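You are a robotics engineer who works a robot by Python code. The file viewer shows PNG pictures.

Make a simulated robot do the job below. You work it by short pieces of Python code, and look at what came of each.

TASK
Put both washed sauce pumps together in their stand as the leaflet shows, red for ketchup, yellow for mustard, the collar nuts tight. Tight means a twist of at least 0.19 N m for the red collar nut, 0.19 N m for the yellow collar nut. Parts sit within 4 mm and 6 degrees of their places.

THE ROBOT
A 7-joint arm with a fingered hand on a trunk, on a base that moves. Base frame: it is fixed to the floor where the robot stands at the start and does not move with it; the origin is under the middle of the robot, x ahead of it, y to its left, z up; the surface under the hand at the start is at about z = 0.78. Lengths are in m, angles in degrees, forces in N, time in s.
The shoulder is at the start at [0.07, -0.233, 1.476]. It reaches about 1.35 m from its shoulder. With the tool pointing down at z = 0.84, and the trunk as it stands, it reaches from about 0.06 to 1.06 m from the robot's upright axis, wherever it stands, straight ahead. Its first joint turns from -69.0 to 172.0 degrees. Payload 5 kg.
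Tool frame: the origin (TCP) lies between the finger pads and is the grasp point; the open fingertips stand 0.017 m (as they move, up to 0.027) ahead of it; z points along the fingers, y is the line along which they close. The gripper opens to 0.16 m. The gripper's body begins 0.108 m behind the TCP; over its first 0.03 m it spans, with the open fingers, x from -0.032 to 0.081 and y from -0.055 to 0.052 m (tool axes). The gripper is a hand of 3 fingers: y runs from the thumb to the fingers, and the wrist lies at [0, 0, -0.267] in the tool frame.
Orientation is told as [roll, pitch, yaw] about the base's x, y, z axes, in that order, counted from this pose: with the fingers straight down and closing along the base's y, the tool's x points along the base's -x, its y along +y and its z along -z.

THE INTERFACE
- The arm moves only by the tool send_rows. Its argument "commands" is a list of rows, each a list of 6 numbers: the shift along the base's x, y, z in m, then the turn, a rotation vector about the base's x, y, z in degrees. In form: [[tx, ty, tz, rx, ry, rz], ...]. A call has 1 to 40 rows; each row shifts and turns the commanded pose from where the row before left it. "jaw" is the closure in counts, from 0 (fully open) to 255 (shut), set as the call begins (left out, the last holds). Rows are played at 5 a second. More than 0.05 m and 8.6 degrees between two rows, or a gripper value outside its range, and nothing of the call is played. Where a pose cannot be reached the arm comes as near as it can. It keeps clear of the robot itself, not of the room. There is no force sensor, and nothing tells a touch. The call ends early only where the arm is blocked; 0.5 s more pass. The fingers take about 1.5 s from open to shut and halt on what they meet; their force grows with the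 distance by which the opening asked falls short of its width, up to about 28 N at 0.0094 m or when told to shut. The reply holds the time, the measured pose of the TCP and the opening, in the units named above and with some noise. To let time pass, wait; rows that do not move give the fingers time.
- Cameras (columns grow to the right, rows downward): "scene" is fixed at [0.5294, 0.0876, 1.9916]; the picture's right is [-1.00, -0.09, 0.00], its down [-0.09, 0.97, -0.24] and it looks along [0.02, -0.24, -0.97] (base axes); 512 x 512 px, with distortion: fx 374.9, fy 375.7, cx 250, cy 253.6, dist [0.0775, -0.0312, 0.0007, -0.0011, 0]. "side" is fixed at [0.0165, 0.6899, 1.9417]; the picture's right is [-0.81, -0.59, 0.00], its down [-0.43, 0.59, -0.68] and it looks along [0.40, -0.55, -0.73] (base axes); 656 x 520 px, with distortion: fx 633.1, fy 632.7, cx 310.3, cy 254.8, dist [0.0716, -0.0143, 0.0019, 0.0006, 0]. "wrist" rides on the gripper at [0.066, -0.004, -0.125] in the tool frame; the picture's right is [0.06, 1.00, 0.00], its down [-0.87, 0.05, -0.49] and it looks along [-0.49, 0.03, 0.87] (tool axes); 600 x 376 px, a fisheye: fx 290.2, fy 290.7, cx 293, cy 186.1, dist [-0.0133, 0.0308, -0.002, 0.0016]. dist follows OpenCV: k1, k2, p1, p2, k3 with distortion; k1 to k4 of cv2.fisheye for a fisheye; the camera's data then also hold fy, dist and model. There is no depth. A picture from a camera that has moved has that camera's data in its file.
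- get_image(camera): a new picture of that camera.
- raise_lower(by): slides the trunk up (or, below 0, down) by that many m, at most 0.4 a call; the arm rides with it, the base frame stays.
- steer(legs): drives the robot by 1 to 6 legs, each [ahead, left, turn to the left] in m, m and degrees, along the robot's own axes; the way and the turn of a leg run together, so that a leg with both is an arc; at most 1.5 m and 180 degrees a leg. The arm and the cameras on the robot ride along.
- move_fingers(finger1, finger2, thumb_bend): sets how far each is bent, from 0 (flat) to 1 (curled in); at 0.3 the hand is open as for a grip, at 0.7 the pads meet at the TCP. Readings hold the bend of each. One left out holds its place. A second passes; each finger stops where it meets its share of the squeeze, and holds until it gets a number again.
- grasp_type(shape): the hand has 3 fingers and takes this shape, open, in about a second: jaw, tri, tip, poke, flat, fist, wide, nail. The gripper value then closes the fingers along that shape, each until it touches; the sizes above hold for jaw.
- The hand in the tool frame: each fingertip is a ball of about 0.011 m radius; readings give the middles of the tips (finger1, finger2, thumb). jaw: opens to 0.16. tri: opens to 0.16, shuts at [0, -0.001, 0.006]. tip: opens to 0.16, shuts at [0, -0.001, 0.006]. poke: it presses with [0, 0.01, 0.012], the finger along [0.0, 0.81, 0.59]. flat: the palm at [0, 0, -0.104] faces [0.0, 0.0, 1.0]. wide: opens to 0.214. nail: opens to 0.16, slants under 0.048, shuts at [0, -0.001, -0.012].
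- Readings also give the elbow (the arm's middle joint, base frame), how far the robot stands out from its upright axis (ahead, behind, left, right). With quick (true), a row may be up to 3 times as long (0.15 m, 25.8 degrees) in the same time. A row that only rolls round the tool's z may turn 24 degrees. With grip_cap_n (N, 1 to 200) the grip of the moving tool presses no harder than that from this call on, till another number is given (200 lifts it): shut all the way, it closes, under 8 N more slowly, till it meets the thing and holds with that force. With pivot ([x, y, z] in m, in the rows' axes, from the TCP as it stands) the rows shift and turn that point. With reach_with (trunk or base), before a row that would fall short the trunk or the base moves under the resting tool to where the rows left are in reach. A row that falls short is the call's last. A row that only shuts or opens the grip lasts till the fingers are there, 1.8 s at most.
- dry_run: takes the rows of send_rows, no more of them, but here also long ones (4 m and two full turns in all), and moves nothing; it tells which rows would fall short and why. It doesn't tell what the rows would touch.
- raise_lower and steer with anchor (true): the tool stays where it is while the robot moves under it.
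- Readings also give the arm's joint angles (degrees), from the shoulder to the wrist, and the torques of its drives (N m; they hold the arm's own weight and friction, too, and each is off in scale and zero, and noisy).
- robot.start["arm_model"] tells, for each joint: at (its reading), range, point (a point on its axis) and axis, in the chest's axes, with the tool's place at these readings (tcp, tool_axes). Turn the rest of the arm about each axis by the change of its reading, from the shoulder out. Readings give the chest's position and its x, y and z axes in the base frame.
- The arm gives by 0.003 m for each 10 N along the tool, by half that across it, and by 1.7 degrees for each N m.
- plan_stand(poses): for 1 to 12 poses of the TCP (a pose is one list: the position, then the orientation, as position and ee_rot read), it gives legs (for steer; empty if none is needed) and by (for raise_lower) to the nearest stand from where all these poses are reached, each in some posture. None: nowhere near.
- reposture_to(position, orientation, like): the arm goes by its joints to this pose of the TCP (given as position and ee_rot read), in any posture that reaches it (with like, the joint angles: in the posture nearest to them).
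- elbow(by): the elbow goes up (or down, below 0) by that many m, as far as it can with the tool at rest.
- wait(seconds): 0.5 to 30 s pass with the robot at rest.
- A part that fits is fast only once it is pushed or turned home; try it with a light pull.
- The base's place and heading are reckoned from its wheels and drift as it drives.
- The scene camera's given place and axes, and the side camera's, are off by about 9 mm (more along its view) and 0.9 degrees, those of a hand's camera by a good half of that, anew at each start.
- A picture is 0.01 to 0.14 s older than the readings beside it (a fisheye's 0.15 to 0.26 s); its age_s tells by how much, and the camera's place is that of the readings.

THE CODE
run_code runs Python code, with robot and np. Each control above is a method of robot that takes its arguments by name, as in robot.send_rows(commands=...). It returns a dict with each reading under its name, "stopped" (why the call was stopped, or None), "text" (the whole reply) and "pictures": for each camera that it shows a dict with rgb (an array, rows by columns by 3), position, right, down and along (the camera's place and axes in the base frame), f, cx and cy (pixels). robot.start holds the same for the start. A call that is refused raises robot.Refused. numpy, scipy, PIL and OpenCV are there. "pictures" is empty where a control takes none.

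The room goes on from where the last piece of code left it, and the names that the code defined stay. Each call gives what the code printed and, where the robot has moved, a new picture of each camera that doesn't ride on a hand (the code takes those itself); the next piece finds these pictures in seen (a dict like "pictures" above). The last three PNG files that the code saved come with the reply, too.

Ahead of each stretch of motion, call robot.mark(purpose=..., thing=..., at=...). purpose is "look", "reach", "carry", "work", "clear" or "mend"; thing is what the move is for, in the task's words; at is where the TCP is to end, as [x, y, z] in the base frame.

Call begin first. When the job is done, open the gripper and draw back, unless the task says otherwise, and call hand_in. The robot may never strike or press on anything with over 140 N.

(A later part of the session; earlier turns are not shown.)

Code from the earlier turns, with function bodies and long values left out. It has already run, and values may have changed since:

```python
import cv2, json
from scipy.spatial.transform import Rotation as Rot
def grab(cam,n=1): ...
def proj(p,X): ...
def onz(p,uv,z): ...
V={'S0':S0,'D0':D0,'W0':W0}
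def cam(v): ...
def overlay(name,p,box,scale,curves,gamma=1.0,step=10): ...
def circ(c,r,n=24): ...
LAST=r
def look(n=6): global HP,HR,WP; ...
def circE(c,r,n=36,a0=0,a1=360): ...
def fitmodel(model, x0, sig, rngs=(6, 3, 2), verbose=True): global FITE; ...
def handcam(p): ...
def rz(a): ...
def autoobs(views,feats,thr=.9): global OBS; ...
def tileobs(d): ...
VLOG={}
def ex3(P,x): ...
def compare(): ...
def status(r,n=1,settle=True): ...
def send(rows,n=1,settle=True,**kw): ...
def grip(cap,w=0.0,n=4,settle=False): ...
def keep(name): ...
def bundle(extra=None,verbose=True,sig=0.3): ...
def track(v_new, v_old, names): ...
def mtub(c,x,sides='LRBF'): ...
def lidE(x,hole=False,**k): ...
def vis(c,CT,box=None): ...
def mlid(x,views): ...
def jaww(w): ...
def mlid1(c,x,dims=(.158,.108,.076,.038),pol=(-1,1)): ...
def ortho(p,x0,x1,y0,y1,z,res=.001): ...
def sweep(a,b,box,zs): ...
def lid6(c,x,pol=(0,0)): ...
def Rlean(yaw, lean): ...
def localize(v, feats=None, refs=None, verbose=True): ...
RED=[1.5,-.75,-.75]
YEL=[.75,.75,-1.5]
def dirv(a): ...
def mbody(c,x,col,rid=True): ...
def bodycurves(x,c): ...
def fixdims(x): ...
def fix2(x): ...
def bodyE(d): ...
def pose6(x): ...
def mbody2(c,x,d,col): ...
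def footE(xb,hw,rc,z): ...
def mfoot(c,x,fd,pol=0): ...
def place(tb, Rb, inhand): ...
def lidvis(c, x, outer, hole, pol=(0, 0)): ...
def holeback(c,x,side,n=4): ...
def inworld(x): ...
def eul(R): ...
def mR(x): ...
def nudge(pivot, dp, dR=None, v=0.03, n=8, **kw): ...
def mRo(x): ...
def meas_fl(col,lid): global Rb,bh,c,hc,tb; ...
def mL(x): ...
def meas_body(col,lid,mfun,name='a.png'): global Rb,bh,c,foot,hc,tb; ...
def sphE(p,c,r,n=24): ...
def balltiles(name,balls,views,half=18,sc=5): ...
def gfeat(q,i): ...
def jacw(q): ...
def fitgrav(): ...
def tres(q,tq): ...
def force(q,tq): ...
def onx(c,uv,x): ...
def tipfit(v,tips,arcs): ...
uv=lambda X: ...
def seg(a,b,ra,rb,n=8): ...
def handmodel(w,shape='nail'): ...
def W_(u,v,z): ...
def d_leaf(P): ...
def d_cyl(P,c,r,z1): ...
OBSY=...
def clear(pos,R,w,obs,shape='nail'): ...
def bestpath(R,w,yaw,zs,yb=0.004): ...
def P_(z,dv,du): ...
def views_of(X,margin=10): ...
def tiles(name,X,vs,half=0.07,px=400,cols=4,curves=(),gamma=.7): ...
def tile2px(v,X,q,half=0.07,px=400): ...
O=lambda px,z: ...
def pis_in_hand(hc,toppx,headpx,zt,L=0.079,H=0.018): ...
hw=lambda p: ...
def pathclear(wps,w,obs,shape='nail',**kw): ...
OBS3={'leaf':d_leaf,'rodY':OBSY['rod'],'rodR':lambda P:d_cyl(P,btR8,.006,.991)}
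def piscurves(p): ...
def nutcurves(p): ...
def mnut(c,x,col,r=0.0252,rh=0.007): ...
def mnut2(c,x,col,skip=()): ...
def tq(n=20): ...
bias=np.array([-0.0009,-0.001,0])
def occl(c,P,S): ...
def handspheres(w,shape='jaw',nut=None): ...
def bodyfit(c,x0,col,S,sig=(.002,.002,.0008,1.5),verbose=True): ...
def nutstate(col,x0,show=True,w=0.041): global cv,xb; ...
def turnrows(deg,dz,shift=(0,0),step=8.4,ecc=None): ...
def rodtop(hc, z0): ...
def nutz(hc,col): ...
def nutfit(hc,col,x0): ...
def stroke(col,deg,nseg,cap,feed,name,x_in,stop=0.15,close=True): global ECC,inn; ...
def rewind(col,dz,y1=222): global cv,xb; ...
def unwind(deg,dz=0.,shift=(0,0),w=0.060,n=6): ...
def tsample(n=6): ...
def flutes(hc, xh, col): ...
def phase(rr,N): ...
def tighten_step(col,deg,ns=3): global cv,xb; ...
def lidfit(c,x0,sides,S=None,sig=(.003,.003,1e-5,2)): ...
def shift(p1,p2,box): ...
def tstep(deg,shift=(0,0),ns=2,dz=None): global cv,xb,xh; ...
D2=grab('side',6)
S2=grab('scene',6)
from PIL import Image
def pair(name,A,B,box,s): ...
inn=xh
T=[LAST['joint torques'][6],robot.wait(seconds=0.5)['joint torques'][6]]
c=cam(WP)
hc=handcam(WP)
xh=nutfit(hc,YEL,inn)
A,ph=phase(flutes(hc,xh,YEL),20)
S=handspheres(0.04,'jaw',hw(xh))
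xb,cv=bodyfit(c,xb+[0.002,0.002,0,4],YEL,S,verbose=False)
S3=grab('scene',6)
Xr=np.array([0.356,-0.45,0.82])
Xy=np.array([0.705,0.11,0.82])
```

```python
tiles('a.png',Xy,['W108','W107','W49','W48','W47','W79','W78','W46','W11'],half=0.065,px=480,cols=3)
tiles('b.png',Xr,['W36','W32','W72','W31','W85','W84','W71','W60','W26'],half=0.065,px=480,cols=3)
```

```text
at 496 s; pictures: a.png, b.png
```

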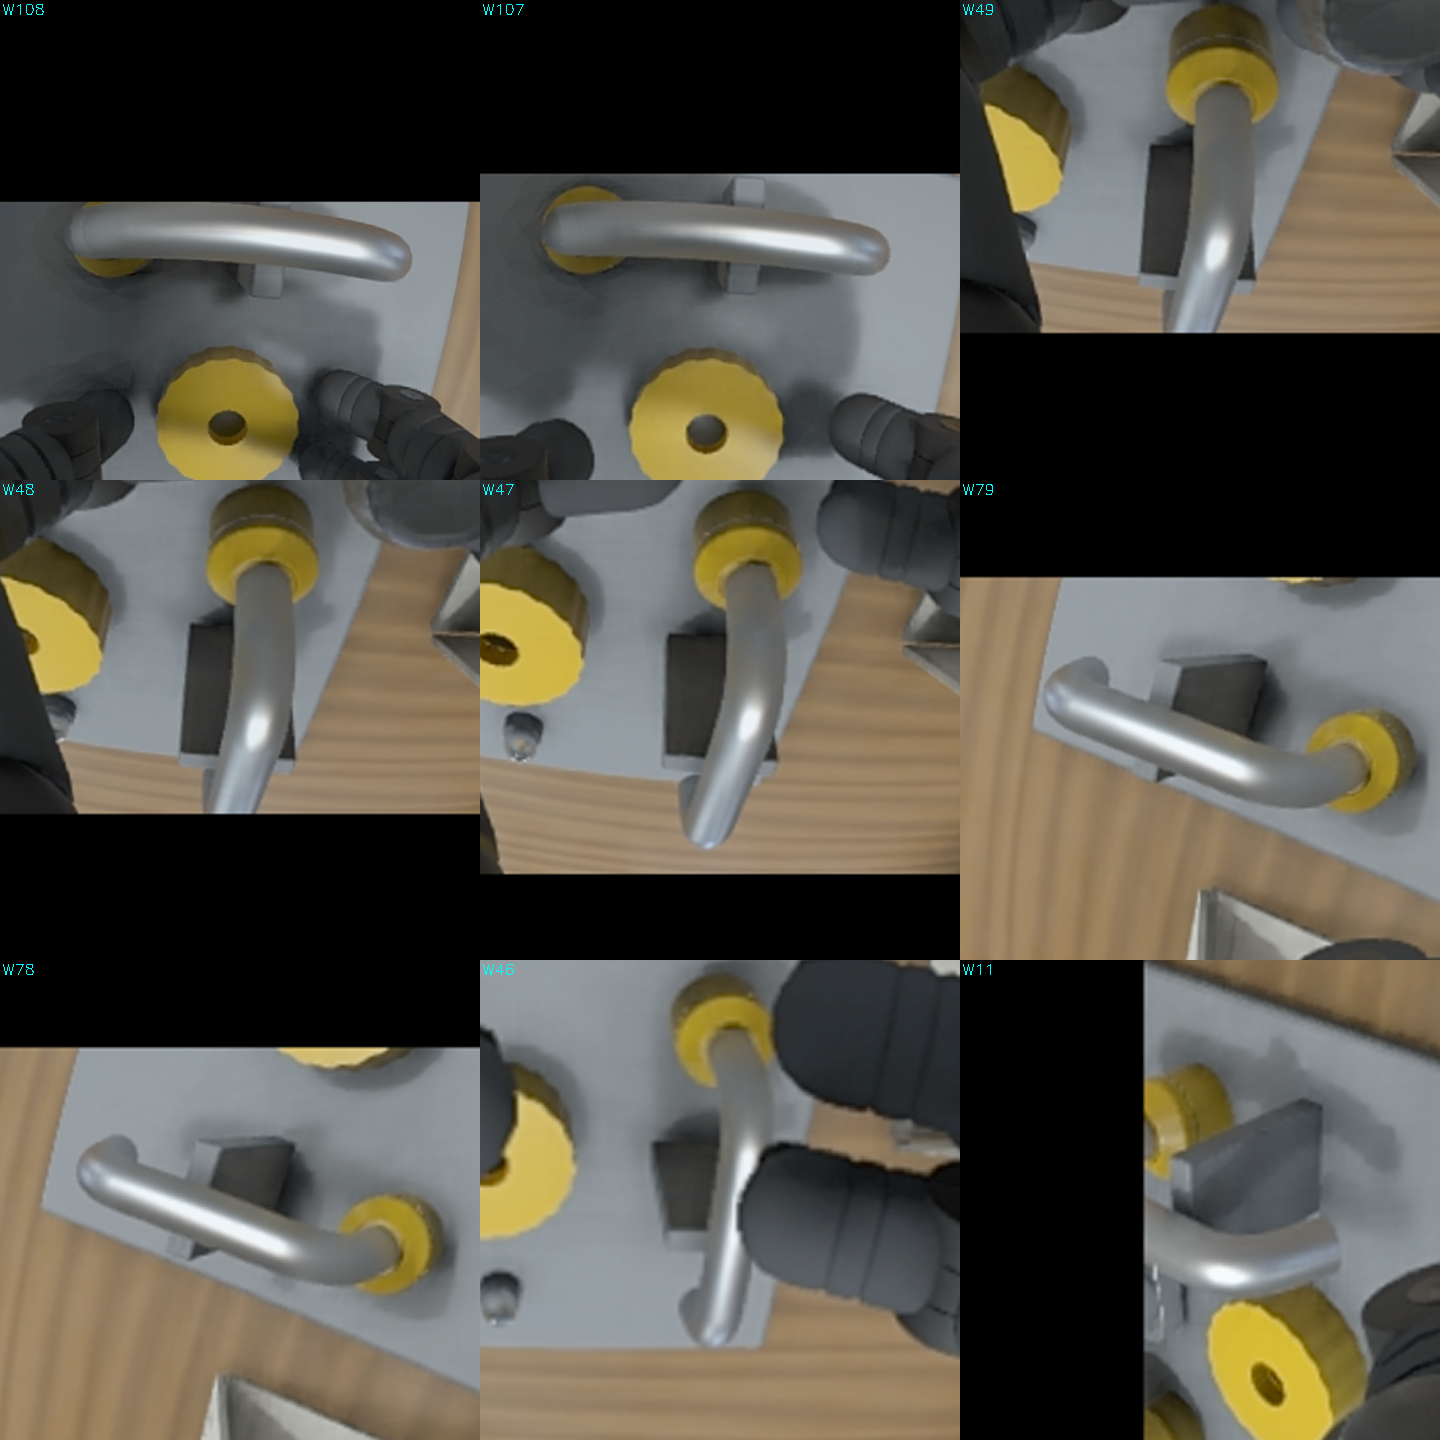

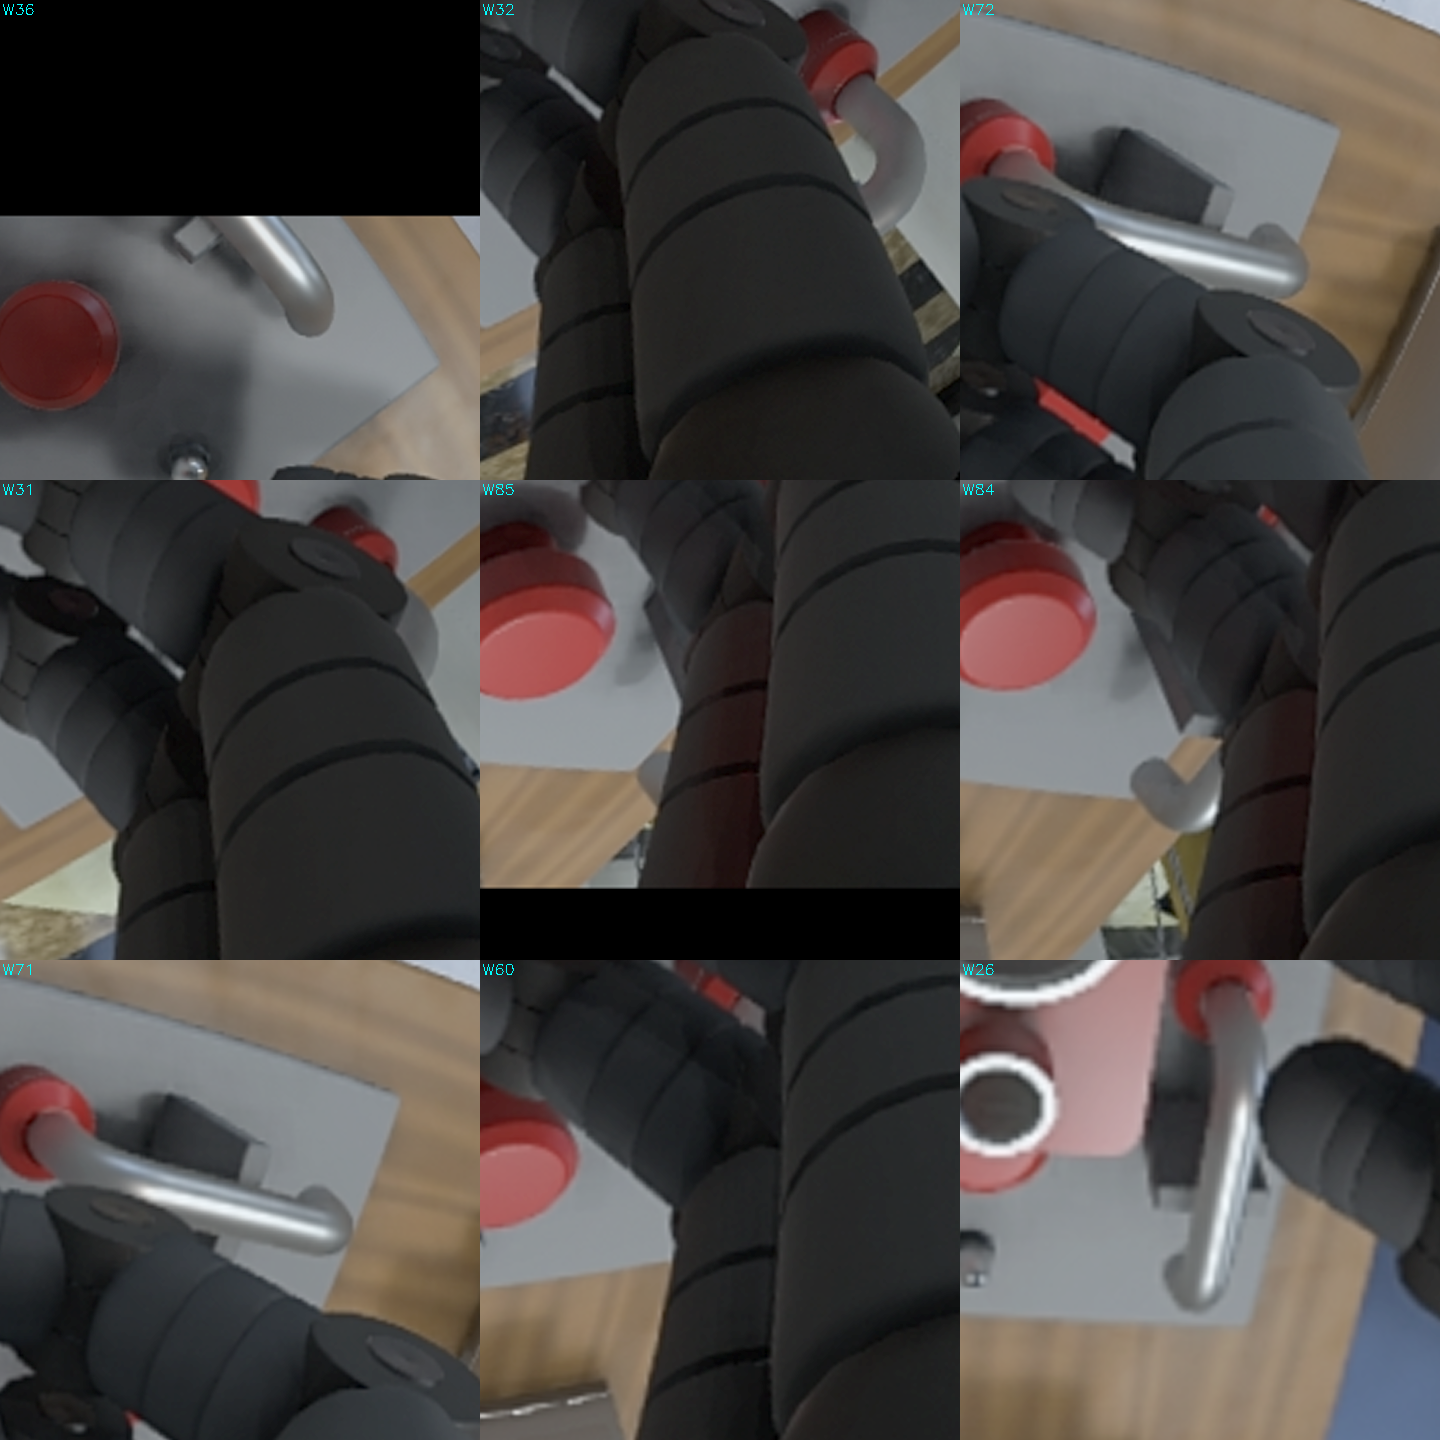

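```python
# shape s: [rs (socket radius), hs (height of cylinder part), rt2 (radius at cone top), ht (height of cone top), rp (pipe radius), z1 (corner 1 height), R1, L (corner 2 reach), z2 (corner 2 height), R2, zt (tip height), lt (tip reach)]
def spoutline(s,n=40):
    rs,hs,rt2,ht,rp,z1,R1,L,z2,R2,zt,lt=s
    K=np.array([[0,ht],[0,z1],[L,z2],[lt,zt]]);pts=[];
    def arc(a,b,c,R,m):
        d1=(b-a)/np.linalg.norm(b-a);d2=(c-b)/np.linalg.norm(c-b);th=np.arccos(d1@d2);t=R*np.tan(th/2);p0=b-d1*t;nn=np.array([d1[1],-d1[0]]);cc=p0+nn*R
        return np.array([cc-nn*R*np.cos(x)+d1*R*np.sin(x) for x in np.linspace(0,th,m)])
    A1=arc(K[0],K[1],K[2],R1,10);A2=arc(K[1],K[2],K[3],R2,8)
    P=np.vstack([np.linspace(K[0],A1[0],4)[1:-1],A1,np.linspace(A1[-1],A2[0],14)[1:-1],A2,np.linspace(A2[-1],K[3],3)[1:]])
    return P
def spoutframe(x):
    # x: base centre xyz, heading, tilt about hand-independent axes (pitch down at tip, roll)
    R=rz(x[3])
    if len(x)>4: R=R@Rot.from_euler('yx',[x[4],x[5]],degrees=True).as_matrix()
    return np.array(x[:3]),R
def spout3d(x,s):
    o,R=spoutframe(x);P=spoutline(s);return o+np.c_[P[:,0],0*P[:,0],P[:,1]]@R.T
def tubeE(c,P,r):
    T=np.gradient(P,axis=0);T/=np.linalg.norm(T,axis=1,keepdims=True)+1e-12
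    D=P-c['position'];Dp=D-np.sum(D*T,1)[:,None]*T;dist=np.linalg.norm(Dp,axis=1,keepdims=True);Dp/=dist
    N=np.cross(T,Dp);sn=r/dist;cs=np.sqrt(1-sn**2)
    C=np.vstack([P+r*(cs*N-sn*Dp),P+r*(-cs*N-sn*Dp)]);TT=np.array([np.vstack([T,T]),np.vstack([N,-N])])*1e-4
    ok=np.tile(dist[:,0]/np.linalg.norm(D,axis=1)>0.35,2)
    return C,TT,ok
def ringE(x,r,h,n=36):
    o,R=spoutframe(x);C,T=circE([0,0,h],r,n);return o+C@R.T,T@R.T
def spoutcurves(c,x,s):
    P=spout3d(x,s);C,T,ok=tubeE(c,P,s[4])
    return [C,ringE(x,s[0],0)[0],ringE(x,s[0],s[1])[0],ringE(x,s[2],s[3])[0]]
def tiles2(name,X,vs,fn,half=0.07,px=400,cols=3,gamma=.7):
    ims=[]
    for v in vs:
        tiles('t.png',X,[v],half,px,1,fn(cam(v) if isinstance(v,str) else v),gamma);ims.append(np.array(Image.open('t.png')))
    while len(ims)%cols: ims.append(ims[0]*0)
    Image.fromarray(np.vstack([np.hstack(ims[i:i+cols]) for i in range(0,len(ims),cols)])).save(name)
SP=np.array([0.013,0.017,0.0095,0.022,0.006,0.056,0.016,0.075,0.048,0.010,0.032,0.078])
xsY=np.array([0.7446,0.1057,0.783,172.])
tiles2('a.png',Xy,['W107','W48','W47','W79','W78','W46','W11','W21','W5'],lambda c:spoutcurves(c,xsY,SP),half=0.065,px=480)
```

```text
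at 496 s; pictures: t.png, a.png
```

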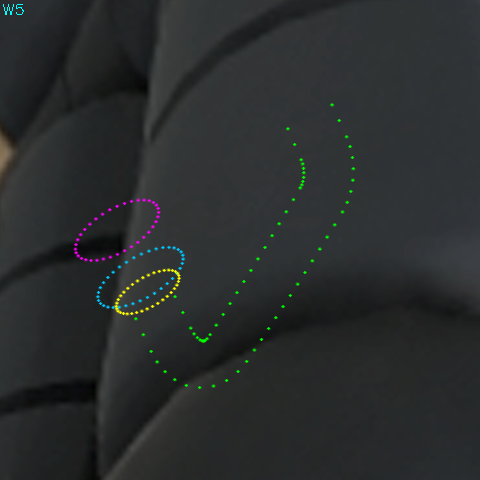

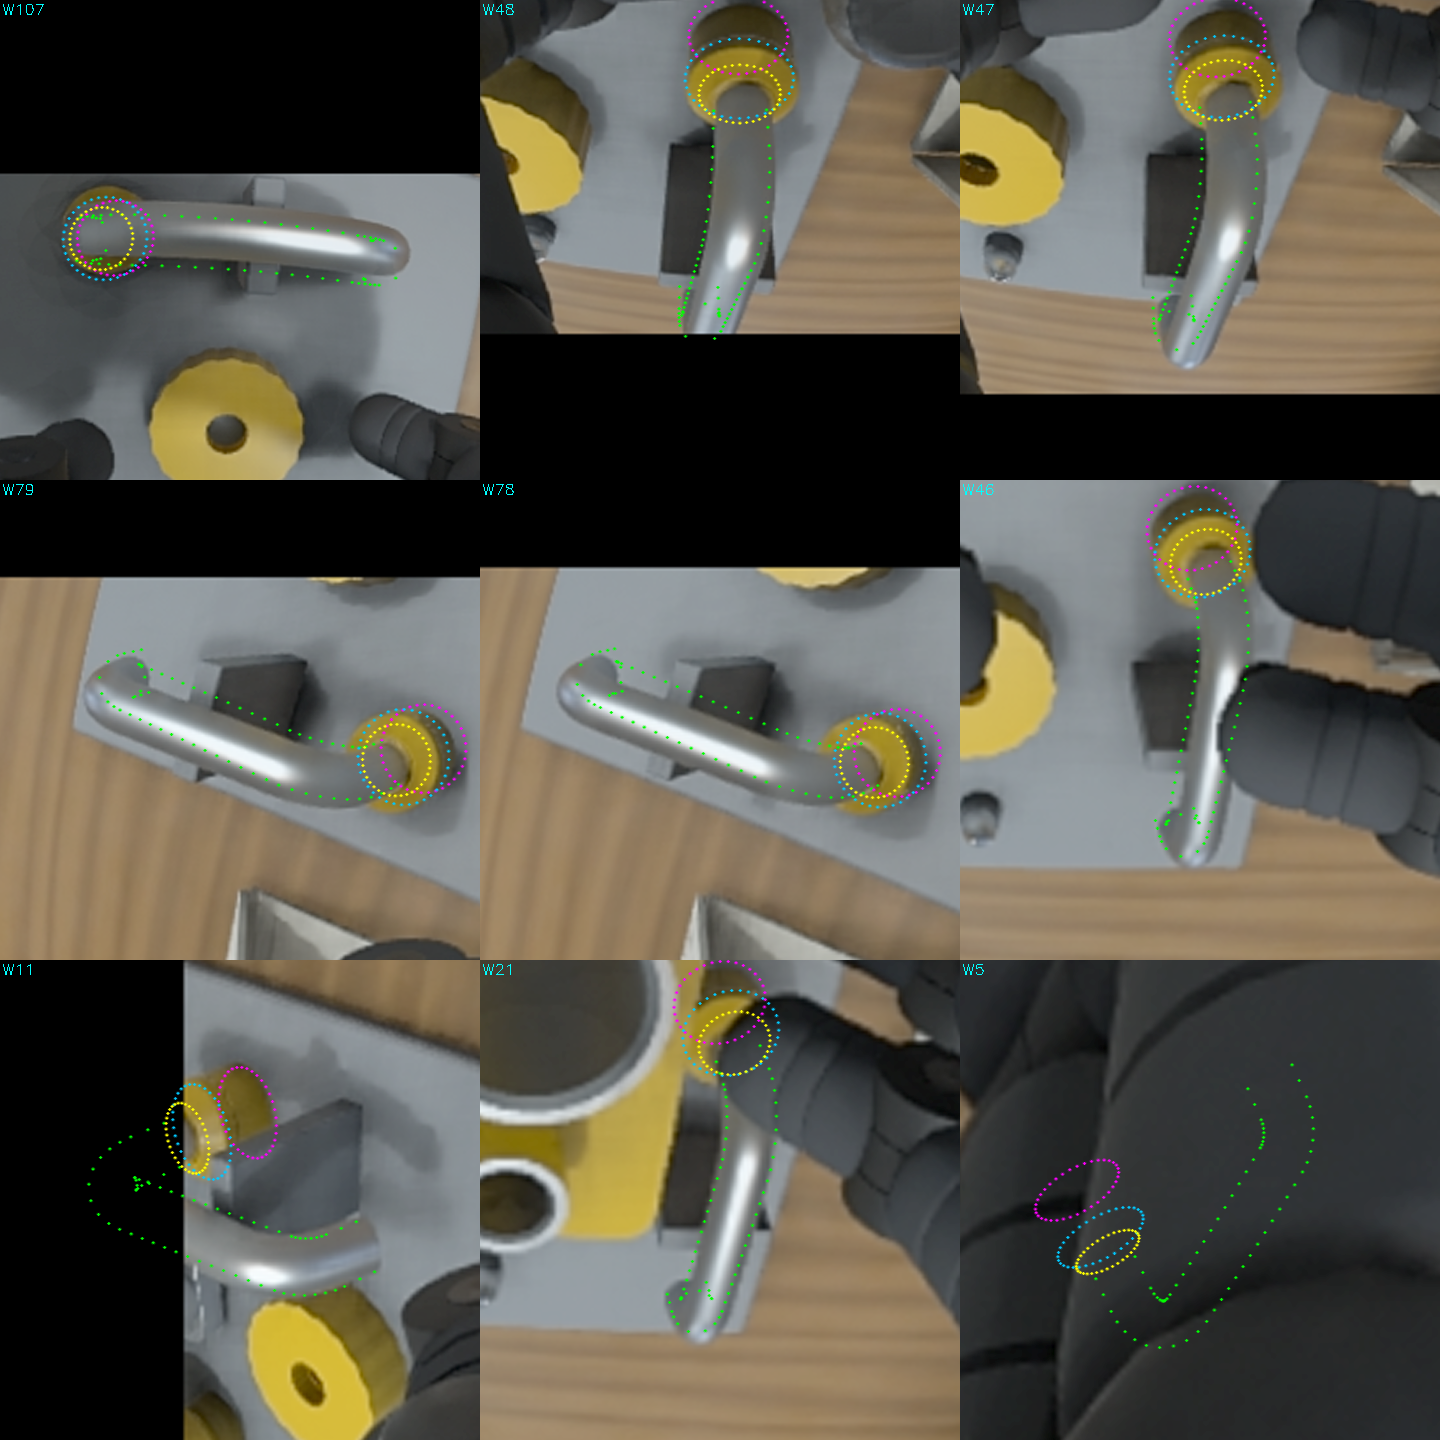

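```python
def mspout(c,x,s,col,mask=None,masks=None):
    P=spout3d(x,s);C,T,ok=tubeE(c,P,s[4]);o,R=spoutframe(x)
    out=[(c,C,T,dict(pol=0,minmag=2.5))]
    dcam=(c['position']-o)@R;az=np.arctan2(dcam[1],dcam[0]);a=np.linspace(0,2*np.pi,36,endpoint=False);cs=np.cos(a-az)
    steep=np.hypot(dcam[0],dcam[1])/dcam[2]
    out.append((c,*ringE(x,s[0],0),dict(pol=-1,minmag=2,chan=col)))
    out.append((c,*ringE(x,s[0],s[1]),dict(pol=-1,minmag=2,chan=col)))
    out.append((c,*ringE(x,s[0],s[1]),dict(pol=0,minmag=2)))
    if masks is None:
        S=np.c_[P,np.full(len(P),s[4]+0.0015)]
        Pd=np.vstack([np.linspace(P[i],P[i+1],3)[:-1] for i in range(len(P)-1)]);S=np.c_[Pd,np.full(len(Pd),s[4]+0.001)]
        vis=lambda C: ~occl(c,C,S)
        # self occlusion of the tube
        S2=np.c_[Pd,np.full(len(Pd),s[4]-0.0008)]
        masks=[ok&~occl(c,C,S2),(cs>0.15)&vis(out[1][1])&(steep>0.25),((cs<0.1)|(steep<0.1))&vis(out[2][1]),(cs>0.4)&vis(out[3][1])&(steep>0.25)]
        if mask is not None: masks=[m&mask(c,k[1]) for m,k in zip(masks,out)]
        return masks
    return [(k[0],k[1][m],k[2][:,m],k[3]) for k,m in zip(out,masks) if m.sum()>1]
def shiftcam(c,d):
    q=dict(c);q['position']=c['position']+d;return q
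vsY=['W107','W48','W47','W79','W78','W11','W49','W108']
cams=[cam(v) for v in vsY]
SP0=np.array([0.013,0.019,0.0095,0.024,0.0065,0.058,0.016,0.078,0.050,0.012,0.034,0.082])
x0=np.r_[xsY[0]-0.0005,xsY[1]-0.001,xsY[3]+0.5,SP0,np.zeros(3*len(vsY))]
sig=np.r_[.002,.002,2,[.001,.002,.0003,.002,.001,.004,.004,.004,.004,.004,.004,.004],np.full(3*len(vsY),.0008)]
for it in range(2):
    xx=np.r_[x0[:2],0.783,x0[2]]
    MK=[mspout(c,xx,x0[3:15],YEL) for c in cams]
    def model(y):
        xx=np.r_[y[:2],0.783,y[2]];out=[]
        for i,c in enumerate(cams): out+=mspout(shiftcam(c,y[15+3*i:18+3*i]),xx,y[3:15],YEL,masks=MK[i])
        return out
    y=fitmodel(model,x0,sig,rngs=(7,4,3) if it==0 else (3,2),verbose=False)
    print(y[:15].round(4));print((y[15:].reshape(-1,3)*1000).round(1));x0=np.r_[y[:15],np.zeros(3*len(vsY))] if it==0 else x0
SP=y[3:15];xsY=np.r_[y[:2],0.783,y[2]]
tiles2('a.png',Xy,[shiftcam(c,y[15+3*i:18+3*i]) for i,c in enumerate(cams)][:6],lambda c:spoutcurves(c,xsY,SP),half=0.06,px=500)
```

```text
code200:22: RuntimeWarning: invalid value encountered in sqrt
  N=np.cross(T,Dp);sn=r/dist;cs=np.sqrt(1-sn**2)
[  0.7427   0.1041 172.4877   0.0134   0.0169   0.0095   0.024    0.0065   0.0529   0.0153   0.0861   0.0536   0.0189   0.0207   0.0743]
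[[-0.8  0.8 -2.6]
 [-0.  -0.8 -1.7]
 [ 1.4  0.1 -1.4]
 [ 1.2  0.9  0. ]
 [ 2.7  1.3  0.6]
 [-3.2 -1.3 -0.7]
 [-0.  -0.9 -1.9]
 [-0.1 -0.  -1.4]]
[  0.7427   0.104  172.5014   0.0134   0.0169   0.0095   0.024    0.0065   0.0524   0.0146   0.0864   0.0542   0.0195   0.0205   0.0753]
[[-0.8  0.8 -2.8]
 [-0.1 -0.9 -1.8]
 [ 1.3  0.1 -1.5]
 [ 1.1  0.8 -0.2]
 [ 2.7  1.3  0.5]
 [-4.  -1.5 -0.1]
 [-0.1 -1.  -2. ]
 [-0.2 -0.1 -1.2]]
at 496 s; pictures: t.png, a.png
```

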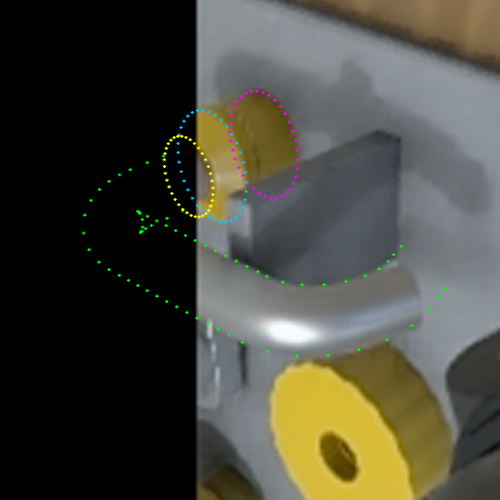

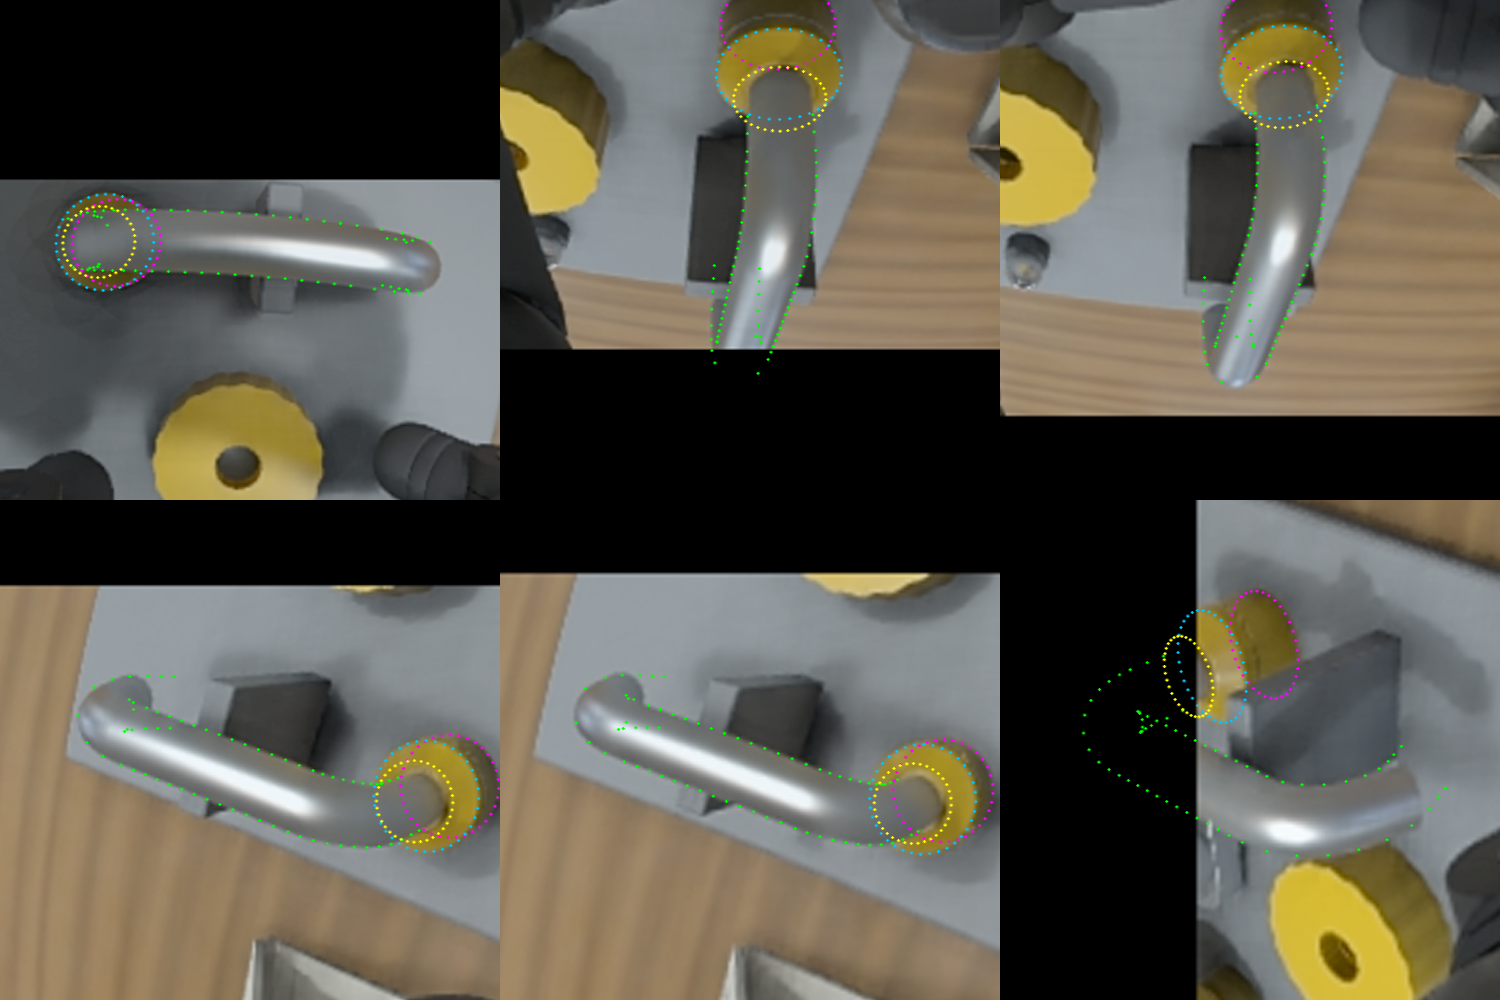

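```python
def SPof(z): # rs,hs,rt2,ht,rp,z1,R1,L,z2,R2
    return np.r_[z[:10],0.033,z[7]+0.0001]
z0=np.array([0.0133,0.0175,0.0085,0.0215,0.0064,0.054,0.017,0.083,0.054,0.013])
x0=np.r_[xsY[:2],xsY[3],z0,np.zeros(3*len(vsY))]
sig=np.r_[.002,.002,2,[.001,.002,.0003,.0003,.001,.004,.004,.004,.004,.004],np.tile([.0008,.0008,.0004],len(vsY))]
sig[13+15:13+18]=0.003
for it in range(2):
    xx=np.r_[x0[:2],0.783,x0[2]]
    MK=[mspout(c,xx,SPof(x0[3:13]),YEL) for c in cams]
    def model(y):
        xx=np.r_[y[:2],0.783,y[2]];out=[]
        for i,c in enumerate(cams): out+=mspout(shiftcam(c,y[13+3*i:16+3*i]),xx,SPof(y[3:13]),YEL,masks=MK[i])
        return out
    y=fitmodel(model,x0,sig,rngs=(7,4,3) if it==0 else (5,3,2),verbose=False)
    print(y[:13].round(4));print((y[13:].reshape(-1,3)*1000).round(1).tolist());x0=np.r_[y[:13],np.zeros(3*len(vsY))] if it==0 else x0
SP=SPof(y[3:13]);xsY=np.r_[y[:2],0.783,y[2]]
cs_=[shiftcam(c,y[13+3*i:16+3*i]) for i,c in enumerate(cams)]
tiles2('a.png',Xy,cs_[:6],lambda c:spoutcurves(c,xsY,SP),half=0.06,px=500)
tiles('b.png',xsY[:3]+[0,0,0.012],[cs_[i] for i in (1,6,2,3,4,5)],half=0.025,px=450,cols=3)
```

```text
[  0.7415   0.1038 172.533    0.0136   0.0171   0.0085   0.0215   0.0066   0.0533   0.0155   0.0788   0.0546   0.0194]
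[[-2.6, 0.6, -0.3], [-0.2, -1.1, -0.3], [1.2, 0.0, 0.1], [0.5, 1.0, 1.8], [2.1, 1.5, 2.9], [-6.2, -2.0, 0.5], [-0.1, -1.2, -0.4], [-1.7, -0.2, 0.1]]
[  0.7415   0.1038 172.4926   0.0136   0.0171   0.0085   0.0215   0.0066   0.053    0.0149   0.0793   0.0546   0.0193]
[[-2.4, 0.6, -0.9], [-0.2, -1.1, -0.4], [1.2, 0.0, -0.0], [0.5, 1.0, 1.6], [2.2, 1.5, 3.0], [-6.9, -2.2, 1.1], [-0.2, -1.1, -0.6], [-1.6, -0.3, 0.1]]
at 496 s; pictures: t.png, a.png, b.png
```

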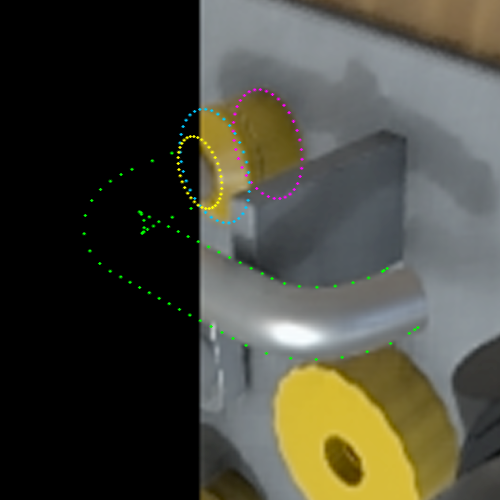

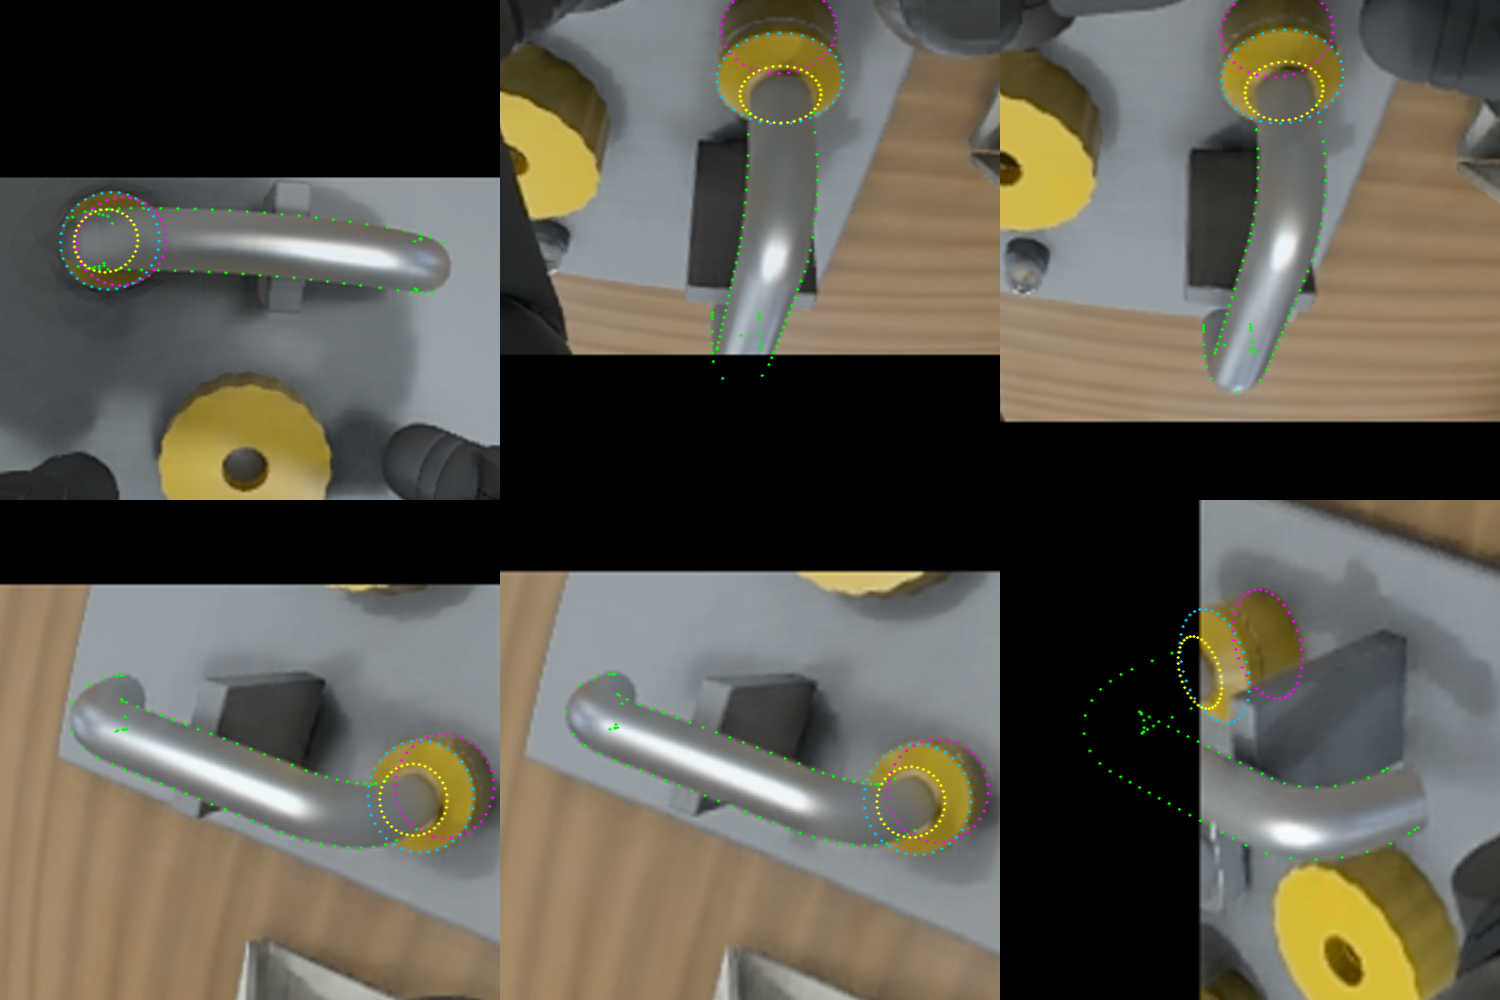

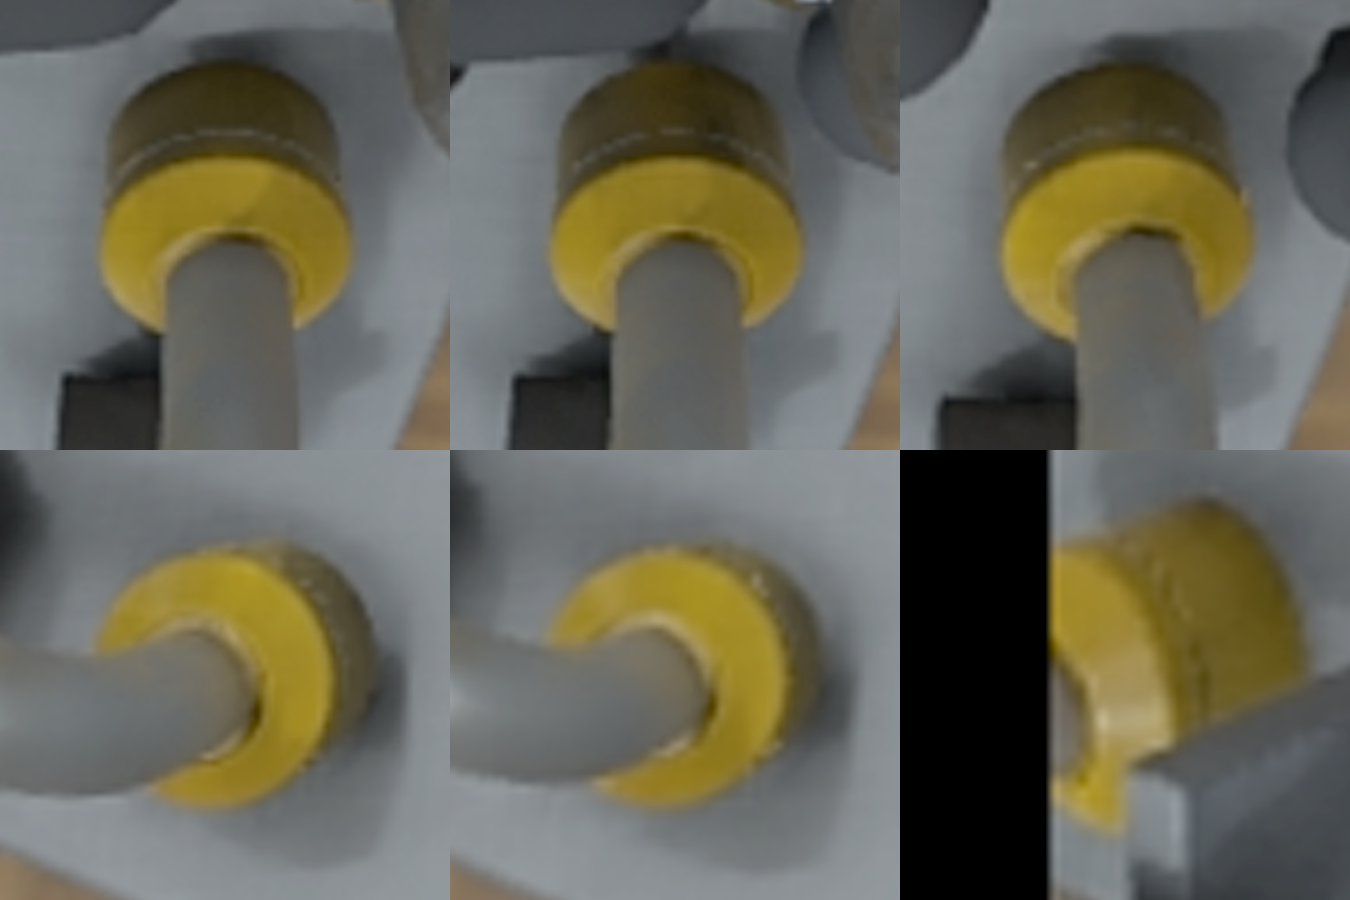

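```python
SP=np.array([0.0134,0.0171,0.0085,0.0215,0.0065,0.0538,0.016,0.081,0.0542,0.016,0.030,0.0811])
# wall top corners, yellow: W107 and W78
X=Xy
cA,cB=cs_[0],cs_[4]
def t2p(c,X,q,half,px):
    u=proj(c,X)[0];h=half/np.linalg.norm(X-c['position'])*c['f'];return u-h+np.array(q,float)/(px-1)*2*h
o,R=spoutframe(xsY)
for q in [(277,183),(310,183),(270,311),(303,311)]:
    print('W107',((onz(cA,t2p(cA,X,q,0.06,500),0.783+0.0475)-o)@R*1000).round(1))
for q in [(207,178),(229,184),(170,308),(193,314)]:
    print('W78',((onz(cB,t2p(cB,X,q,0.06,500),0.783+0.0475)-o)@R*1000).round(1))
xsR=np.array([0.349,-0.492,0.783,79.])
tiles2('a.png',Xr,['W71','W72','W26','W36','W32','W84'],lambda c:spoutcurves(c,xsR,SP),half=0.07,px=500)
```

```text
W107 [[41.5 13.8 47.5]]
W107 [[48.4 14.5 47.5]]
W107 [[ 42.1 -14.8  47.5]]
W107 [[ 49.3 -14.1  47.5]]
W78 [[ 47.6 -15.5  47.5]]
W78 [[ 41.8 -15.9  47.5]]
W78 [[47.6 14.8 47.5]]
W78 [[41.3 14.  47.5]]
at 496 s; pictures: t.png, a.png
```

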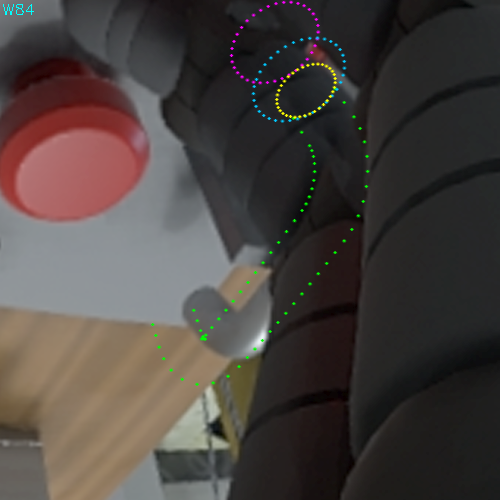

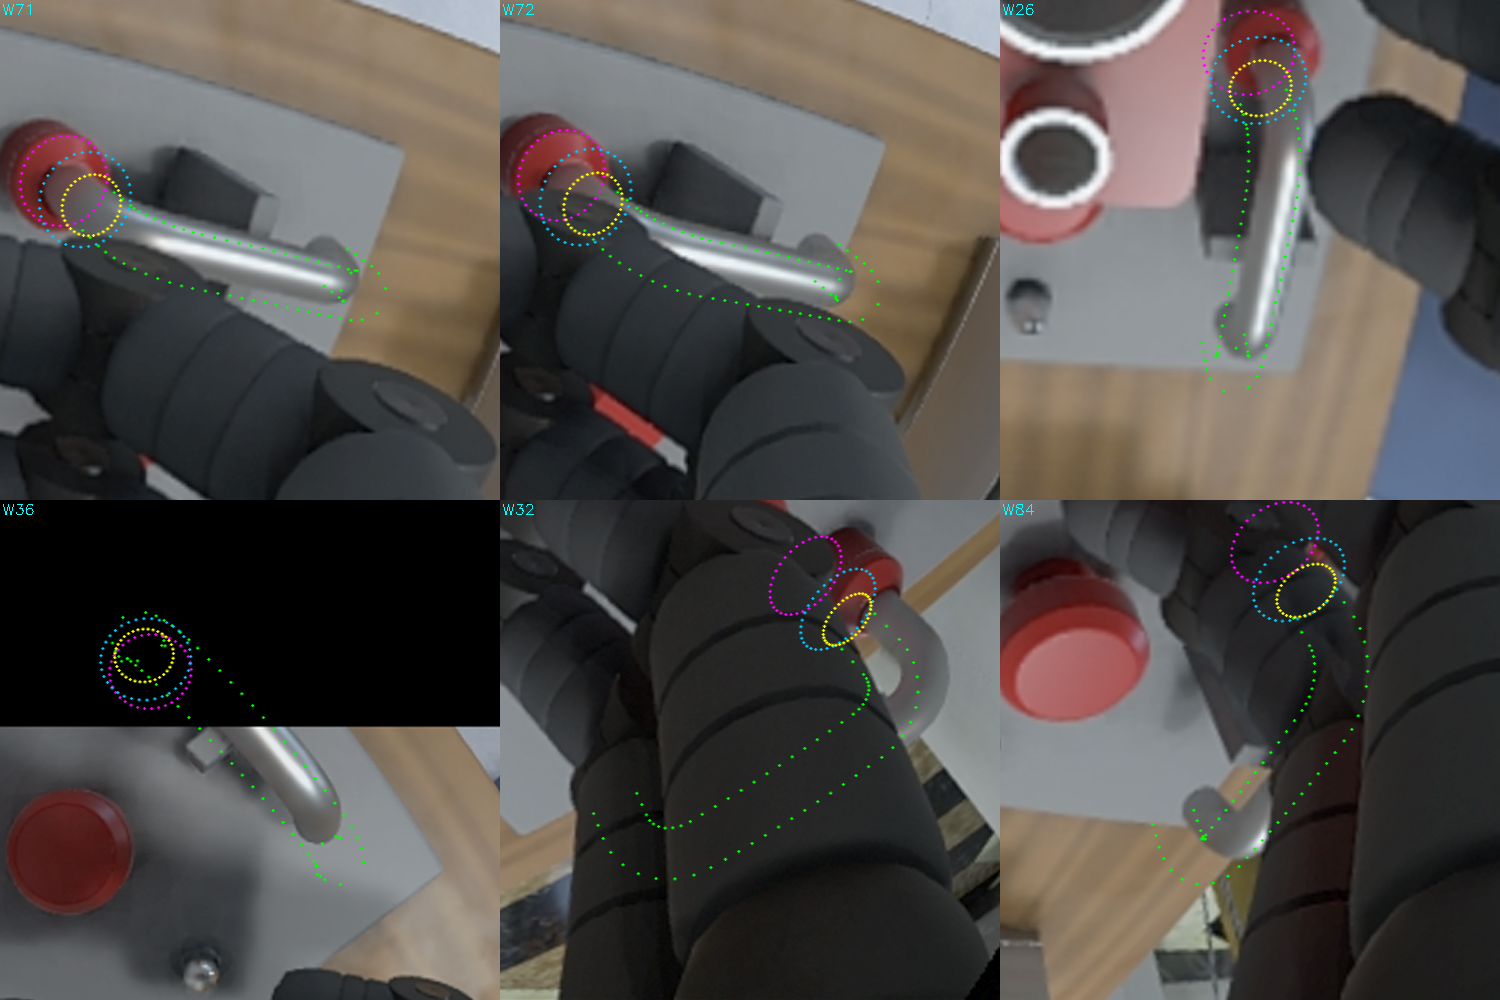

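```python
def handmask(v,w):
    # occlusion by the hand in a stored view (spheres in the tool frame)
    p=V[v];pos,e,_=VLOG[v];return None
xsR=np.array([0.3445,-0.4995,0.783,79.5])
vsR=['W71','W72','W26','W36','W32']
camsR=[cam(v) for v in vsR]
# hand-free regions given as polygons in the tiles above
polys={'W71':[(0,0),(500,0),(500,340),(330,340),(230,290),(120,235),(0,230)],'W72':[(0,0),(500,0),(500,320),(250,295),(100,190),(0,180)],'W26':[(215,0),(330,0),(330,100),(305,150),(330,260),(330,500),(215,500)],'W36':[(0,235),(500,235),(500,450),(0,450)],'W32':[(320,0),(500,0),(500,260),(410,240),(345,90)]}
def mk(v):
    from matplotlib.path import Path
    return None
def polymask(v,c):
    P=np.array([t2p(c,Xr,q,0.07,500) for q in polys[v]],np.float32)
    return lambda c_,C: np.array([cv2.pointPolygonTest(P,(float(a),float(b)),False)>0 for a,b in np.nan_to_num(proj(c_,C))])
x0=np.r_[xsR[:2],xsR[3],np.zeros(3*len(vsR))];sig=np.r_[.004,.004,3,np.tile([.0008,.0008,.0005],len(vsR))]
for it in range(2):
    MK=[mspout(c,np.r_[x0[:2],0.783,x0[2]],SP,RED,mask=polymask(v,c)) for v,c in zip(vsR,camsR)]
    def model(y):
        out=[]
        for i,c in enumerate(camsR): out+=mspout(shiftcam(c,y[3+3*i:6+3*i]),np.r_[y[:2],0.783,y[2]],SP,RED,masks=MK[i])
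        return out
    y=fitmodel(model,x0,sig,rngs=(7,4,3) if it==0 else (4,3,2),verbose=False);print(y[:3].round(4),(y[3:].reshape(-1,3)*1000).round(1).tolist());x0=np.r_[y[:3],np.zeros(3*len(vsR))]
xsR=np.r_[y[:2],0.783,y[2]]
tiles2('a.png',Xr,[shiftcam(c,y[3+3*i:6+3*i]) for i,c in enumerate(camsR)],lambda c:spoutcurves(c,xsR,SP),half=0.07,px=500)
print(OBS3.keys(),OBSY.keys())
```

```text
[ 0.3442 -0.4999 83.147 ] [[-0.0, -0.5, -0.2], [0.7, 1.1, -3.2], [-0.3, -0.4, -0.1], [-2.9, 9.9, 4.8], [4.7, 2.0, 2.1]]
[ 0.3442 -0.4997 85.242 ] [[0.1, -0.2, -0.8], [-0.0, 0.0, -0.4], [-0.3, -0.2, -0.0], [0.0, 6.9, 0.0], [5.1, 2.2, 2.4]]
dict_keys(['leaf', 'rodY', 'rodR']) dict_keys(['leaf', 'rod', 'head', 'cup', 'sock', 'pipe', 'ball'])
at 496 s; pictures: t.png, a.png
```

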